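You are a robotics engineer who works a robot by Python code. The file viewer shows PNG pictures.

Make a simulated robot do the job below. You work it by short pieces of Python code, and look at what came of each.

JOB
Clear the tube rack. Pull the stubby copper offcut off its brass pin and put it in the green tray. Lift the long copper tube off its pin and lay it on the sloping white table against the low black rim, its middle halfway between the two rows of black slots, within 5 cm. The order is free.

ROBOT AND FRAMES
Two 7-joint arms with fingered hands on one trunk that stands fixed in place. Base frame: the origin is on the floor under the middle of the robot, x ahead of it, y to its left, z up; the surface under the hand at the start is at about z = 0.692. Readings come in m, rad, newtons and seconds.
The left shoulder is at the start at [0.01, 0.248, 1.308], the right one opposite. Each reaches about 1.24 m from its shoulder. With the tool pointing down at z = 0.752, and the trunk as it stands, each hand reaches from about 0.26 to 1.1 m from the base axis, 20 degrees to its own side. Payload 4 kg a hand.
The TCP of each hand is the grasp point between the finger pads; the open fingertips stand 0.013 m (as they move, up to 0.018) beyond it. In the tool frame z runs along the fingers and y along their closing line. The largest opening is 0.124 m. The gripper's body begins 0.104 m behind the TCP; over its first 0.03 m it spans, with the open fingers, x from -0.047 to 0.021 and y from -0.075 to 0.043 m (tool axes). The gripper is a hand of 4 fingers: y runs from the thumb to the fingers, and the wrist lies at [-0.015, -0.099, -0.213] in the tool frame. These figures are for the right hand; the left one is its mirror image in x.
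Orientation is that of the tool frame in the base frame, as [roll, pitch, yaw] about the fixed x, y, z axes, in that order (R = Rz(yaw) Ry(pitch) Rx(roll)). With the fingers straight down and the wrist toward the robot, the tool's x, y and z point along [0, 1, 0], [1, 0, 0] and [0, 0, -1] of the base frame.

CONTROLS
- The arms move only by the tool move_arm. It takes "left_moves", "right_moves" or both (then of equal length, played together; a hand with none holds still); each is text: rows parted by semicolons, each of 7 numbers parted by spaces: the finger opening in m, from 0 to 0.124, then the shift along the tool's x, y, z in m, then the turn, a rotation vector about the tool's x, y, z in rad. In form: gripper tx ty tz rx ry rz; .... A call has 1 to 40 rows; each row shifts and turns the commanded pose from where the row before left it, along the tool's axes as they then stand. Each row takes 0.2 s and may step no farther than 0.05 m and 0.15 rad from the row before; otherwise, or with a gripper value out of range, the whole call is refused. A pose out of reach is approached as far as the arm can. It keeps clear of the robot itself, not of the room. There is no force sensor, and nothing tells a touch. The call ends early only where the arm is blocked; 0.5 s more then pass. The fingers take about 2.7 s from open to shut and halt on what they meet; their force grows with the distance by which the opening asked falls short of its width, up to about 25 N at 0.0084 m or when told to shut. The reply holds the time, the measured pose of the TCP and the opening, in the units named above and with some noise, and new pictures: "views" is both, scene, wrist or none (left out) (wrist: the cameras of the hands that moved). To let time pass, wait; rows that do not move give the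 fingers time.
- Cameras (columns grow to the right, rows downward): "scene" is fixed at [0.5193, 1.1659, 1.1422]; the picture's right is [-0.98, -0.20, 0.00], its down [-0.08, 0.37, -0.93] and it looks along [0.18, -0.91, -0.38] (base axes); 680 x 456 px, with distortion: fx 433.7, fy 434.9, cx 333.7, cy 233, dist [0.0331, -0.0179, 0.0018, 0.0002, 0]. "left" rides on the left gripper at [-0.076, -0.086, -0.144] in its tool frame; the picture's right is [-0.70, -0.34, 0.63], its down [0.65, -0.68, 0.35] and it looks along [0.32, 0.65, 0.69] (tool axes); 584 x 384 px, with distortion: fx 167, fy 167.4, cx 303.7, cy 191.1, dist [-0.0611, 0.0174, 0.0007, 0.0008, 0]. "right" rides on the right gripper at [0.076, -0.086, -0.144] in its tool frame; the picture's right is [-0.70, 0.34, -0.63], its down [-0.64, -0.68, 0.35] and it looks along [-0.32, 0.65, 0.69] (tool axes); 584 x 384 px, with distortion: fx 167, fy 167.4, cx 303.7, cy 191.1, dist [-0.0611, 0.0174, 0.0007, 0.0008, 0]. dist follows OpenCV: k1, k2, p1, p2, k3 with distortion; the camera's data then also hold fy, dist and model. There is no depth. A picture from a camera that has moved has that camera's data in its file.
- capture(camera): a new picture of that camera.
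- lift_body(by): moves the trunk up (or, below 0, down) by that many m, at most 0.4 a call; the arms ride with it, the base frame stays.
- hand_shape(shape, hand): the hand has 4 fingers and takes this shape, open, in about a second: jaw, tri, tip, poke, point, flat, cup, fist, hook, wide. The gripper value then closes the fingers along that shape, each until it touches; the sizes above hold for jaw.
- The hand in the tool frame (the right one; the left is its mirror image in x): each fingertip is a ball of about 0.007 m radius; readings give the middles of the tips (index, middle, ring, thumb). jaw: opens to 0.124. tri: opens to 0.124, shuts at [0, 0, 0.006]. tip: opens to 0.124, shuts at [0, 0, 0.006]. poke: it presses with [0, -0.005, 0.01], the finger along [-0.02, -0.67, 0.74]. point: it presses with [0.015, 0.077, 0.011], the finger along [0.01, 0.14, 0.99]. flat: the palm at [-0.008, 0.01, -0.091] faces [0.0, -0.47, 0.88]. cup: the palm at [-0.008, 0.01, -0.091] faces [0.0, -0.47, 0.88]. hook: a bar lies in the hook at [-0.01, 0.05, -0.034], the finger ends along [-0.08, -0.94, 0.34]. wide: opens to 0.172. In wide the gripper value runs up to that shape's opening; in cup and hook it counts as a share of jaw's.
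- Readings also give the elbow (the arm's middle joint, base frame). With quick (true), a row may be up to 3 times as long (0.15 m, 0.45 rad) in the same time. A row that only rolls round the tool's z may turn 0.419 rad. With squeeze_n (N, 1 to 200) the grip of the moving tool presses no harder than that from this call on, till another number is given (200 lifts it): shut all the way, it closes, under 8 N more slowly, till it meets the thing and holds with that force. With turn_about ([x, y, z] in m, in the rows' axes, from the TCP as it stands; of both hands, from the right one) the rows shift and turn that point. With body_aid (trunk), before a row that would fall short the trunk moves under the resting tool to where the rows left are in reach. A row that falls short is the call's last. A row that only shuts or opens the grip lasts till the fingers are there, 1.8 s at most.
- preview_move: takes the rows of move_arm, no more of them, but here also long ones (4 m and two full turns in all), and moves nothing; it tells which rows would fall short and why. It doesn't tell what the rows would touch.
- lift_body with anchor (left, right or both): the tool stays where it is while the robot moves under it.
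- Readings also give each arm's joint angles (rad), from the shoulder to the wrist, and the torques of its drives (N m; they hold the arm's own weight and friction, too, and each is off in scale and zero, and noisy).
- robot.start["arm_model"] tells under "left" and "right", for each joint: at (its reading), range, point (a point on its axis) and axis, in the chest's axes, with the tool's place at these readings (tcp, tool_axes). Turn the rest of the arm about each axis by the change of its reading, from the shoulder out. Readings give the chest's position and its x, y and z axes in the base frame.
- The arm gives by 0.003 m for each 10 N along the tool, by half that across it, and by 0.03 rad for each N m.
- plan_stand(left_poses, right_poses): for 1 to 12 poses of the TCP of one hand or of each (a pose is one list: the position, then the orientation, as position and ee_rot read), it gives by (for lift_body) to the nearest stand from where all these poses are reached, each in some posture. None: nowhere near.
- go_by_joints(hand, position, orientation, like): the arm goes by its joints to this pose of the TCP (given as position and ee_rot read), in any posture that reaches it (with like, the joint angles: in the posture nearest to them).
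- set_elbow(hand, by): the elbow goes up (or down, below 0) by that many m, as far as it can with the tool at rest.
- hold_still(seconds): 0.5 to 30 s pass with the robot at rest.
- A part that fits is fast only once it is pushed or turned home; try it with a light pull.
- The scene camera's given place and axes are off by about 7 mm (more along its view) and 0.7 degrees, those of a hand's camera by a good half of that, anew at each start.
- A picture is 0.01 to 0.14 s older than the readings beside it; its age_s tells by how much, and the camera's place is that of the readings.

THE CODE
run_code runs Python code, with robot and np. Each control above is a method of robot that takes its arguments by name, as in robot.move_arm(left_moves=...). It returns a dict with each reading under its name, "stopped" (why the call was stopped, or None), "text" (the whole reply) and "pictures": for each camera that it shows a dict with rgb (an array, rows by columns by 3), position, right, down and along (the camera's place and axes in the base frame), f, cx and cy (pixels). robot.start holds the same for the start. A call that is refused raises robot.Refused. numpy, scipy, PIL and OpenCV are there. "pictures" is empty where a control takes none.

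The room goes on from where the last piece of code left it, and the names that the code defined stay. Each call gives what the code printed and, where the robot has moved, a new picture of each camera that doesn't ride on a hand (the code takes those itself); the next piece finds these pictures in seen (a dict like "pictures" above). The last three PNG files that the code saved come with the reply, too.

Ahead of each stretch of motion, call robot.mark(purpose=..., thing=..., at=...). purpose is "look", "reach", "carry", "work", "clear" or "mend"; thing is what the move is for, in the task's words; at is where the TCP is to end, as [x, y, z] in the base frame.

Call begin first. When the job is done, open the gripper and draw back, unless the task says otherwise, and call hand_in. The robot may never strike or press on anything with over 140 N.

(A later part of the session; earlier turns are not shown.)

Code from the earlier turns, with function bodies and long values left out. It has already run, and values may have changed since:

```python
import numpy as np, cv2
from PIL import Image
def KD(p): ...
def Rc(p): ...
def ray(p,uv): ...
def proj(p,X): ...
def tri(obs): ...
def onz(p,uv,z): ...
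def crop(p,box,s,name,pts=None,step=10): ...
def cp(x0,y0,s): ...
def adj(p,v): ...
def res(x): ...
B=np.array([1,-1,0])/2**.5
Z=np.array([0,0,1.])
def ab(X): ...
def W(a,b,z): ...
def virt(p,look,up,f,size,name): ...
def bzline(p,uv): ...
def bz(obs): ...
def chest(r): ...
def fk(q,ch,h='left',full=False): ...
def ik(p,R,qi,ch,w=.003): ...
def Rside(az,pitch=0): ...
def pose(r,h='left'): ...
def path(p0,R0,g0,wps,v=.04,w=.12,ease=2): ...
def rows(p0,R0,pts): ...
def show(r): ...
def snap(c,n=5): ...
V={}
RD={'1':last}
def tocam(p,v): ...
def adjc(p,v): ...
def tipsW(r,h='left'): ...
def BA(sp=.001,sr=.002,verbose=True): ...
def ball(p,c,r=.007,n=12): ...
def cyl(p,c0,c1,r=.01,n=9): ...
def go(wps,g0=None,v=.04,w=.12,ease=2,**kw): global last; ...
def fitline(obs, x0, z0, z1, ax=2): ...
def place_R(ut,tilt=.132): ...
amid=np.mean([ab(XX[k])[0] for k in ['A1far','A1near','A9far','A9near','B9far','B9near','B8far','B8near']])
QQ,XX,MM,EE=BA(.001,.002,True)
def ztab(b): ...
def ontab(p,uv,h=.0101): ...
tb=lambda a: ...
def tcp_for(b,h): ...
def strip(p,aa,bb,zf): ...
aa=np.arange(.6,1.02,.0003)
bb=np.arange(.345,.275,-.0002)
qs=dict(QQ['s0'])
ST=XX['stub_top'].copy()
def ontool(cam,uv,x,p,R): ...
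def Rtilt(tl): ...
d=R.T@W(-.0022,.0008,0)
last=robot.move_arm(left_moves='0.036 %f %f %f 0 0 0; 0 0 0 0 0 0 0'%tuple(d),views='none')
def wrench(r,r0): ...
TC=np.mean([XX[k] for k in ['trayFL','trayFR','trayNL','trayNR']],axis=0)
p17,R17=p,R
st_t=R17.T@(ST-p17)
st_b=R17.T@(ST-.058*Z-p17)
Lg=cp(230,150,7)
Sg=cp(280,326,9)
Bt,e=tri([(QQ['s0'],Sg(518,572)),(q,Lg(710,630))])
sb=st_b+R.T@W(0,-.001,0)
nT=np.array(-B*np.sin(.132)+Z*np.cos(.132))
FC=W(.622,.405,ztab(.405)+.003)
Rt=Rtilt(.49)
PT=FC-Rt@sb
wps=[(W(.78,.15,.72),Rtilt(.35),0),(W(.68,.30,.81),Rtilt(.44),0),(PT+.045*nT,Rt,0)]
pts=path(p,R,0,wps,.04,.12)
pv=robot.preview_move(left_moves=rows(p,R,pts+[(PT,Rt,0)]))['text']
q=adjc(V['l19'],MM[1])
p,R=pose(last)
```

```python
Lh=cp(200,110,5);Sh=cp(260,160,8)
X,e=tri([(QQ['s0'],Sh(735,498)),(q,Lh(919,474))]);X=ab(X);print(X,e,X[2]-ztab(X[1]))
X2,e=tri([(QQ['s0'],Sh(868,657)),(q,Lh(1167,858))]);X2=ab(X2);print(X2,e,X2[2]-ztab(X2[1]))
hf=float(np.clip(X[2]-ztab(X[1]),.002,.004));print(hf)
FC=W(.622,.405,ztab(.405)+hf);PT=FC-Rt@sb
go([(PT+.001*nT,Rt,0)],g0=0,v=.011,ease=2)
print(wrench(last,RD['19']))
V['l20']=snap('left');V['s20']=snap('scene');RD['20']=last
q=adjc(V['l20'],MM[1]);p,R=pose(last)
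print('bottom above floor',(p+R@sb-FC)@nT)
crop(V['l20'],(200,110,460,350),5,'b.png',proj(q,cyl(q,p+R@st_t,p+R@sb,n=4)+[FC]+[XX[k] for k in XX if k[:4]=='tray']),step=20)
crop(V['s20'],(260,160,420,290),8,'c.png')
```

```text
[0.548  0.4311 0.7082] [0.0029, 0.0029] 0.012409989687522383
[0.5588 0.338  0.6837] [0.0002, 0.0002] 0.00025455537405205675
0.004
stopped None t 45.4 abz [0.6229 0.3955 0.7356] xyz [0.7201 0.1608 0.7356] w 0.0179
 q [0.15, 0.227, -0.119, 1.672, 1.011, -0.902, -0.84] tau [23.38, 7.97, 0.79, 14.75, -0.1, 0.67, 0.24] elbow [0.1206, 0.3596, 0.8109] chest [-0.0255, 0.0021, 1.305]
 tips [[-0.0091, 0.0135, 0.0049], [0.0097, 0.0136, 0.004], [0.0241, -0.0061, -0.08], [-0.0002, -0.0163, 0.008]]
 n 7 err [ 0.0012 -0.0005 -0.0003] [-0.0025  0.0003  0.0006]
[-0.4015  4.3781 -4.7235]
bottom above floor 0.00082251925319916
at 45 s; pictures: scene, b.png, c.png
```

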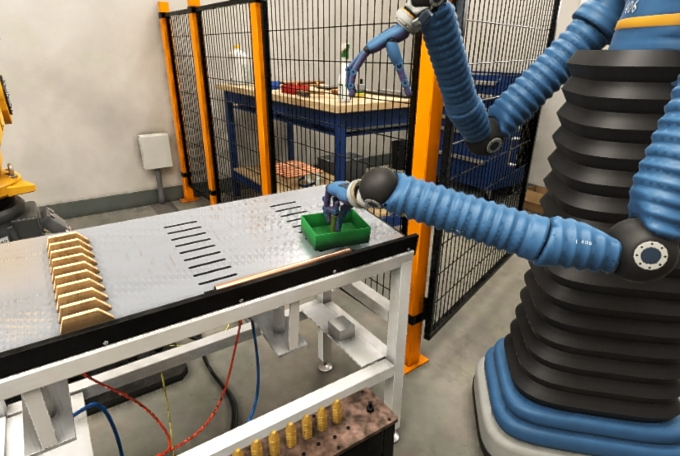

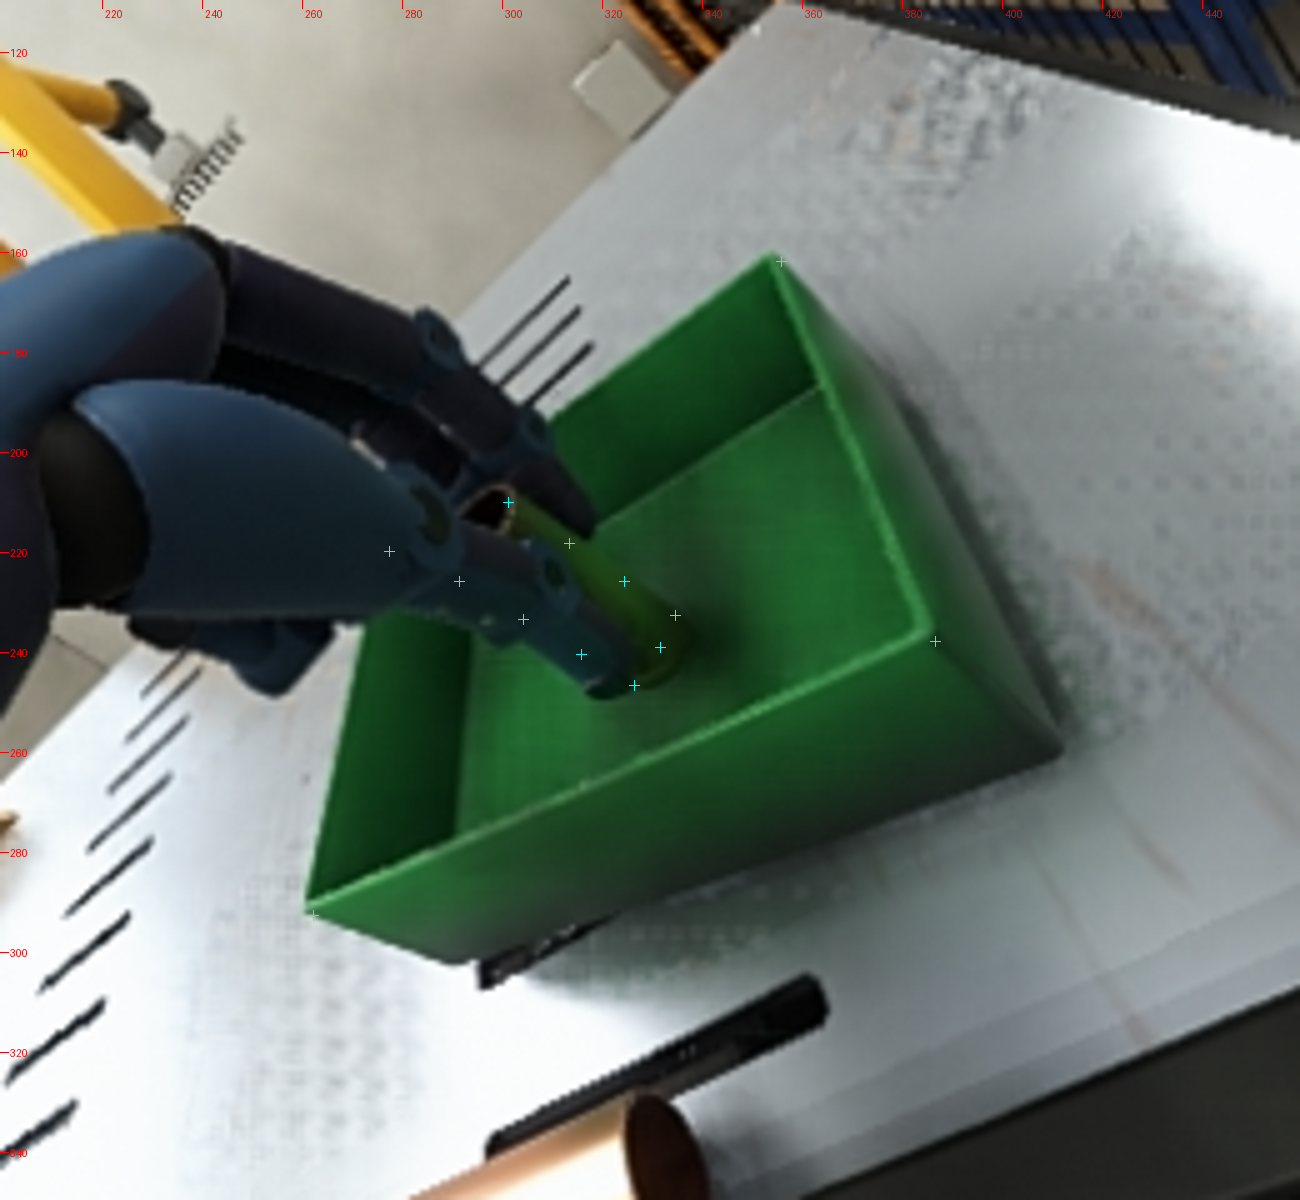

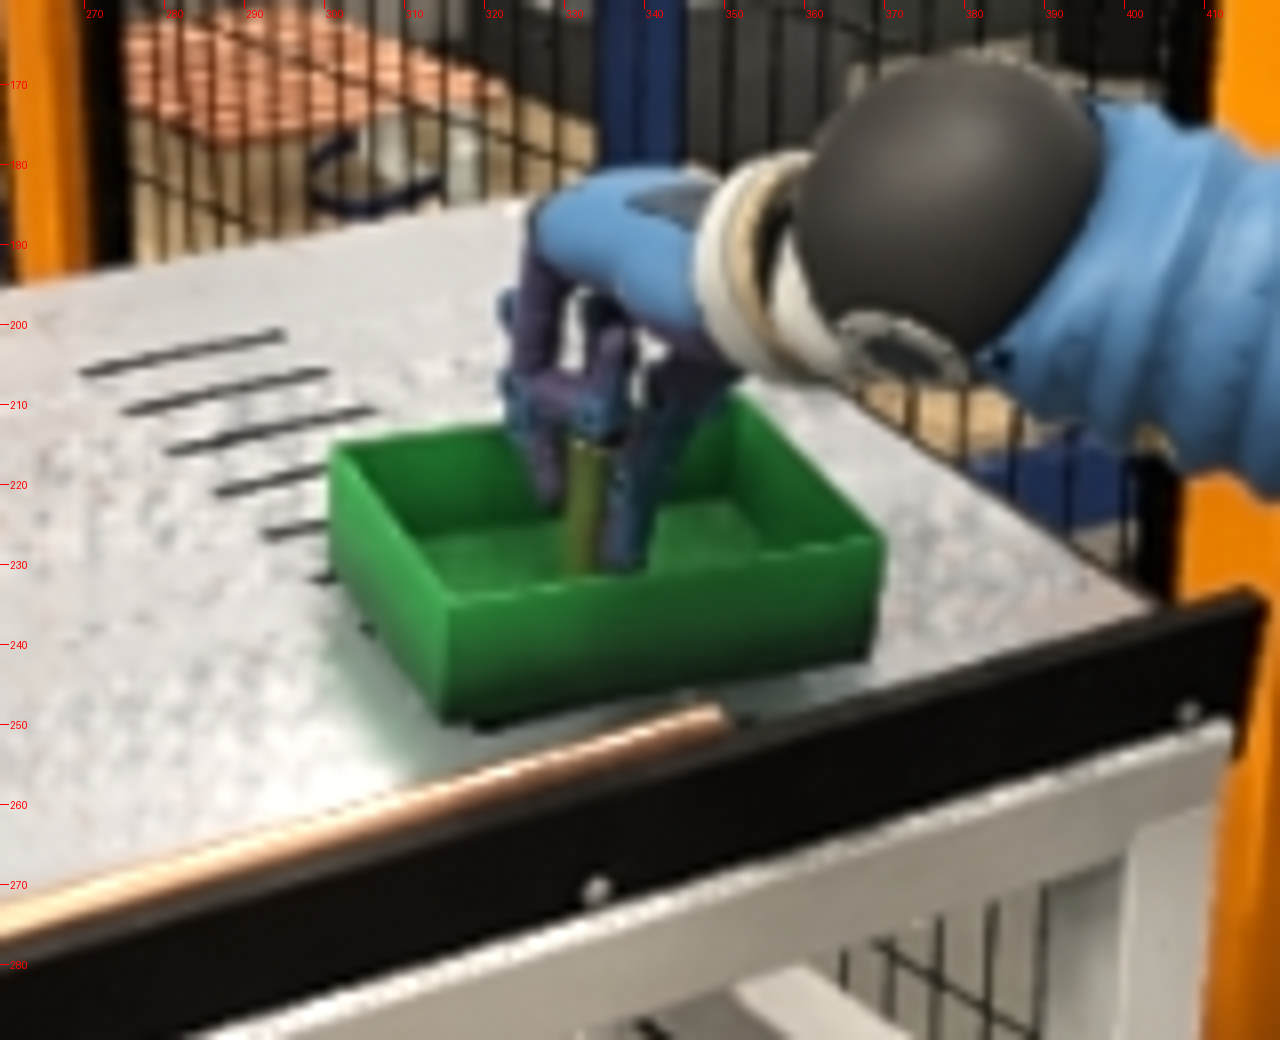

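```python
def plane_hit(cam,uv,P0,n):
    o,d=ray(cam,uv);return o+d*((P0-o)@n)/(d@n)
t0,t1=XX['trayFR'],XX['trayNR'];n=np.cross(t1-t0,nT);n/=np.linalg.norm(n)
if n@(TC-t0)<0:n=-n
for th in (0,.0015):
  for cam,uv in [(q,Lh(700,462)),(q,Lh(815,389)),(adjc(V['l19'],MM[1]),Lh(800,537)),(QQ['s0'],Sh(700,502)),(QQ['s0'],Sh(470,533))]:
    X=ab(plane_hit(cam,uv,t0+th*n,n));print(th,X,round(X[2]-ztab(X[1]),4))
crop(V['l20'],(305,215,355,260),20,'b.png',step=10)
```

```text
0 [0.5916 0.4511 0.7037] 0.0053
0 [0.5543 0.4445 0.7024] 0.0048
0 [0.5878 0.4504 0.7038] 0.0054
0 [0.5513 0.4442 0.7005] 0.003
0 [0.6351 0.459  0.7028] 0.0032
0.0015 [0.5912 0.4493 0.7047] 0.0065
0.0015 [0.5542 0.4428 0.7034] 0.0061
0.0015 [0.5874 0.4486 0.7052] 0.0071
0.0015 [0.5523 0.4427 0.7012] 0.0039
0.0015 [0.636  0.4576 0.7035] 0.0041
at 45 s; pictures: b.png
```

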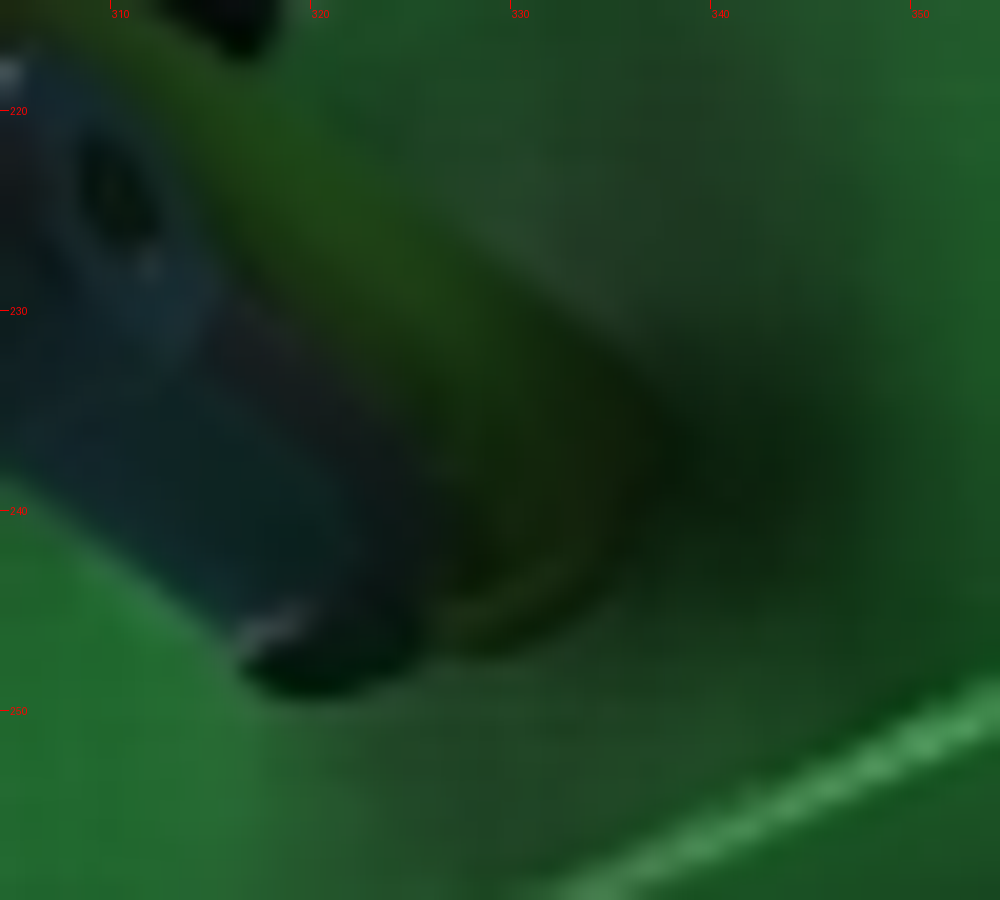

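```python
d=R.T@(-.0015*nT)
last=robot.move_arm(left_moves='0 %f %f %f 0 0 0; 0 0 0 0 0 0 0; 0.044 0 0 0 0 0 0'%tuple(d),views='none');show(last)
V['l21']=snap('left');V['s21']=snap('scene');RD['21']=last
crop(V['l21'],(240,150,420,310),7,'b.png',step=20)
crop(V['s21'],(260,160,420,290),8,'c.png')
```

```text
stopped None t 47.3 abz [0.6221 0.3956 0.7334] xyz [0.7196 0.1602 0.7334] w 0.0446
 q [0.15, 0.227, -0.119, 1.67, 1.011, -0.902, -0.843] tau [23.89, 9.76, 3.0, 15.61, 0.39, 0.79, 0.39] elbow [0.1229, 0.3623, 0.81] chest [-0.0253, 0.0021, 1.3049]
 tips [[-0.0084, 0.0292, 0.0051], [0.0076, 0.0295, 0.004], [0.0243, -0.0106, -0.0669], [0.0003, -0.0302, 0.0073]]
at 47 s; pictures: scene, b.png, c.png
```

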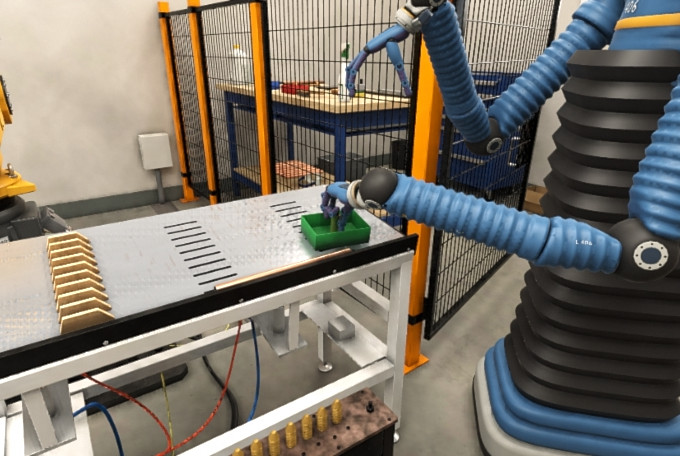

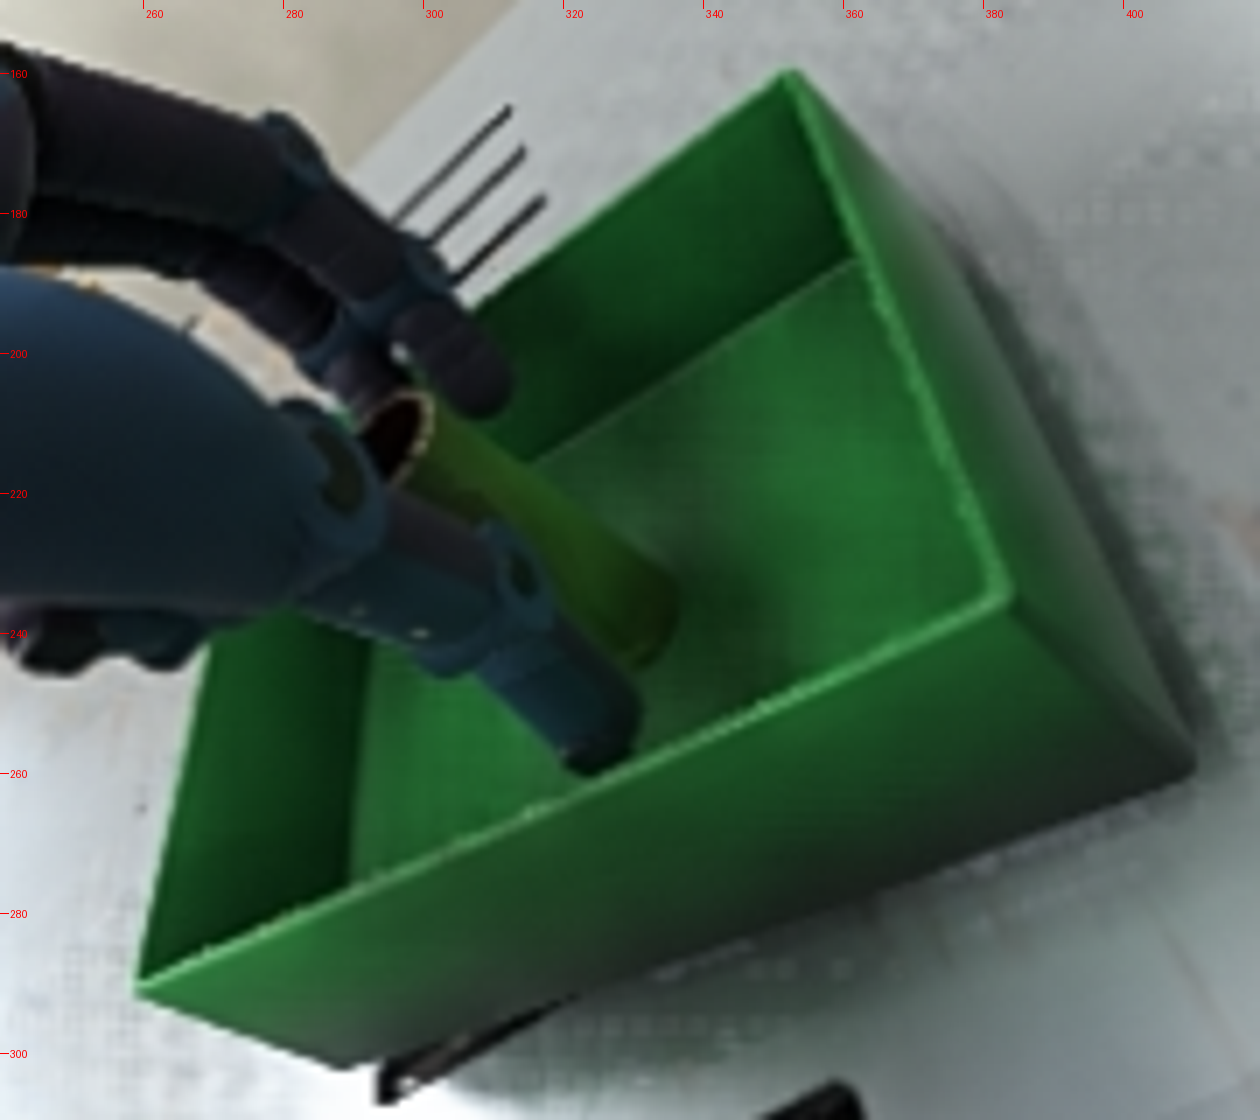

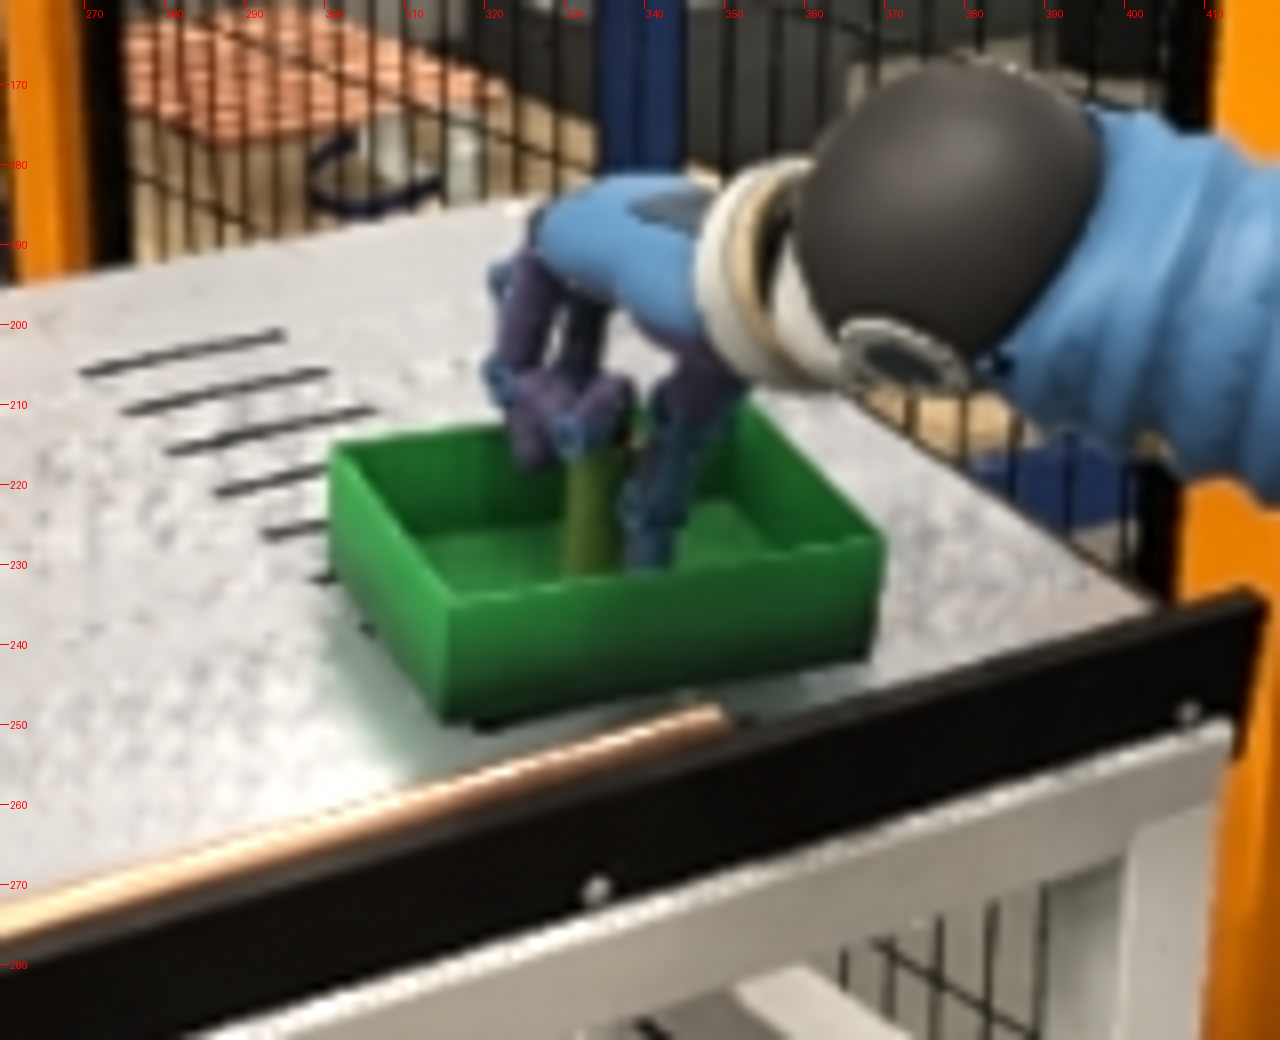

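```python
p,R=pose(last)
pe=W(.72,.335,.88)
robot.mark(purpose='clear',thing='stubby copper offcut',at=[float(x) for x in pe])
go([(p+.035*nT,R,.046),(p+.075*nT,R,.06),(pe,Rtilt(.15),.124)],g0=.044,v=.022,ease=2)
V['l22']=snap('left');V['s22']=snap('scene');V['r22']=snap('right');RD['22']=last
q=adjc(V['l22'],MM[1]);qs['rgb']=V['s22']['rgb'];qr=adjc(V['r22'],MM[2])
im=np.vstack([strip(c,aa,bb,lambda b:.697) for c in (qs,q,qr)]).clip(0,255).astype('u1')
for j in (0,len(bb),2*len(bb)):
    for b in (.295,.315): im[j+int(round((.345-b)/.0002)),::6]=(0,255,255)
for a in (amid-.1655,amid,amid+.1655): im[::6,int(round((a-.6)/.0003))]=(0,255,255)
Image.fromarray(im).save('a.png')
crop(V['l22'],(0,0,584,384),2,'b.png',step=50)
crop(V['s22'],(150,170,430,456),4,'c.png',proj(QQ['s0'],[XX[k] for k in XX if k[:4]=='tray']),step=20)
```

```text
stopped None t 50.1 abz [0.7196 0.3354 0.8796] xyz [0.746  0.2717 0.8796] w 0.0949
 q [0.396, 0.398, -0.124, 1.749, 0.881, -1.379, -0.511] tau [32.15, 15.99, 5.96, 15.62, -0.12, 0.95, 0.48] elbow [0.2292, 0.4424, 0.8776] chest [-0.0244, 0.0034, 1.3068]
 tips [[-0.0091, 0.0582, 0.0047], [0.0089, 0.0576, 0.0048], [0.024, -0.0112, -0.0665], [-0.0001, -0.0578, 0.0041]]
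 n 12 err [-0.0004  0.0004 -0.0004] [ 0.001  -0.0047 -0.0004]
at 53 s; pictures: scene, a.png, b.png, c.png
```

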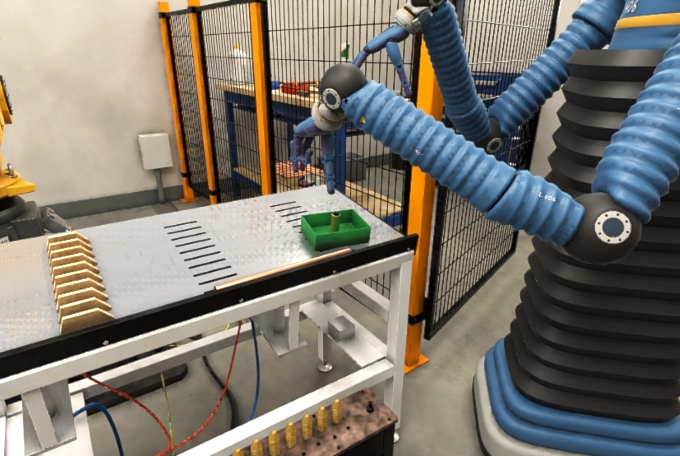

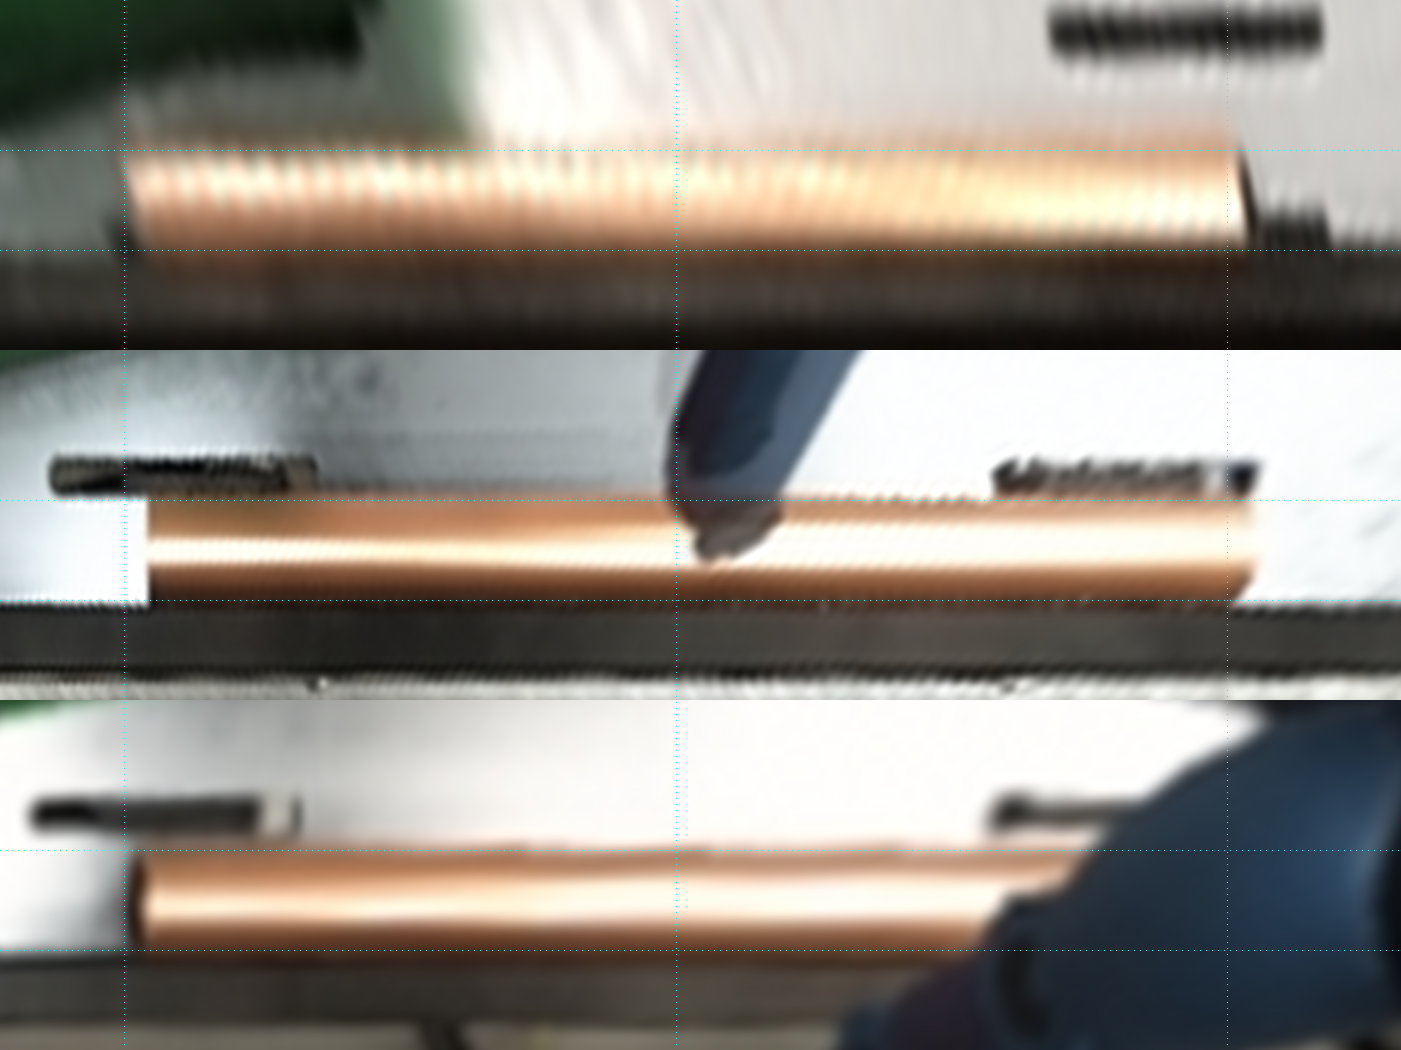

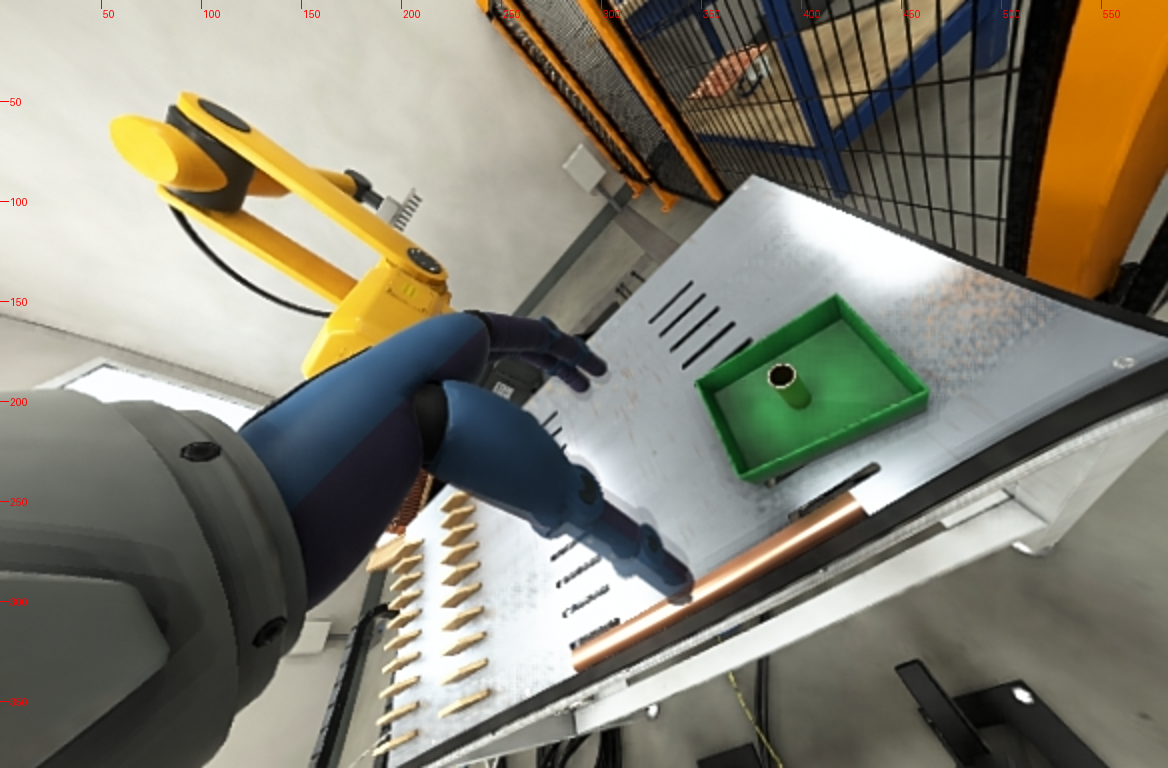

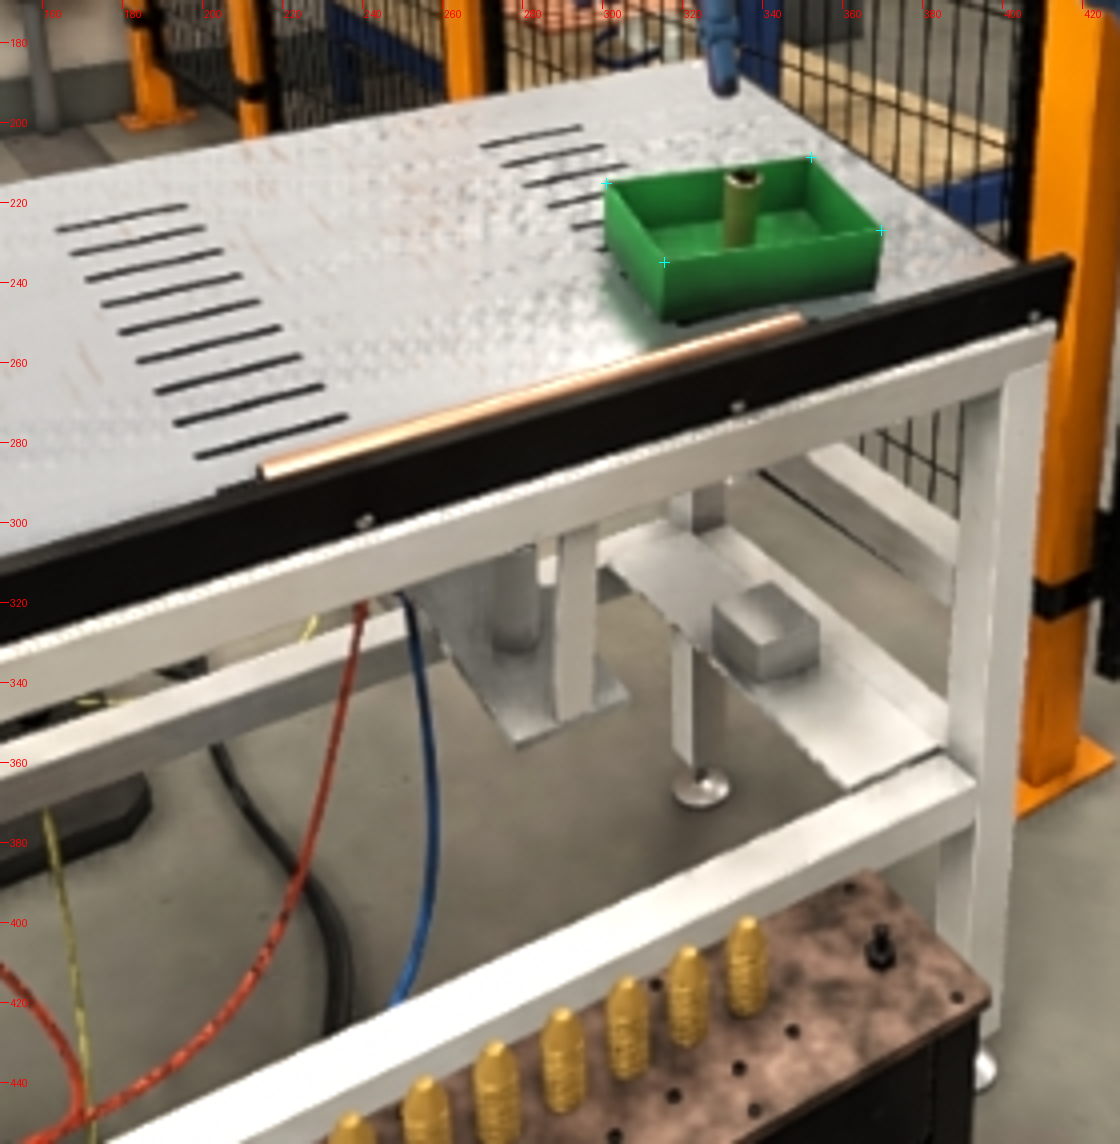

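Request:
hand_in()

```text
Handed in.
```

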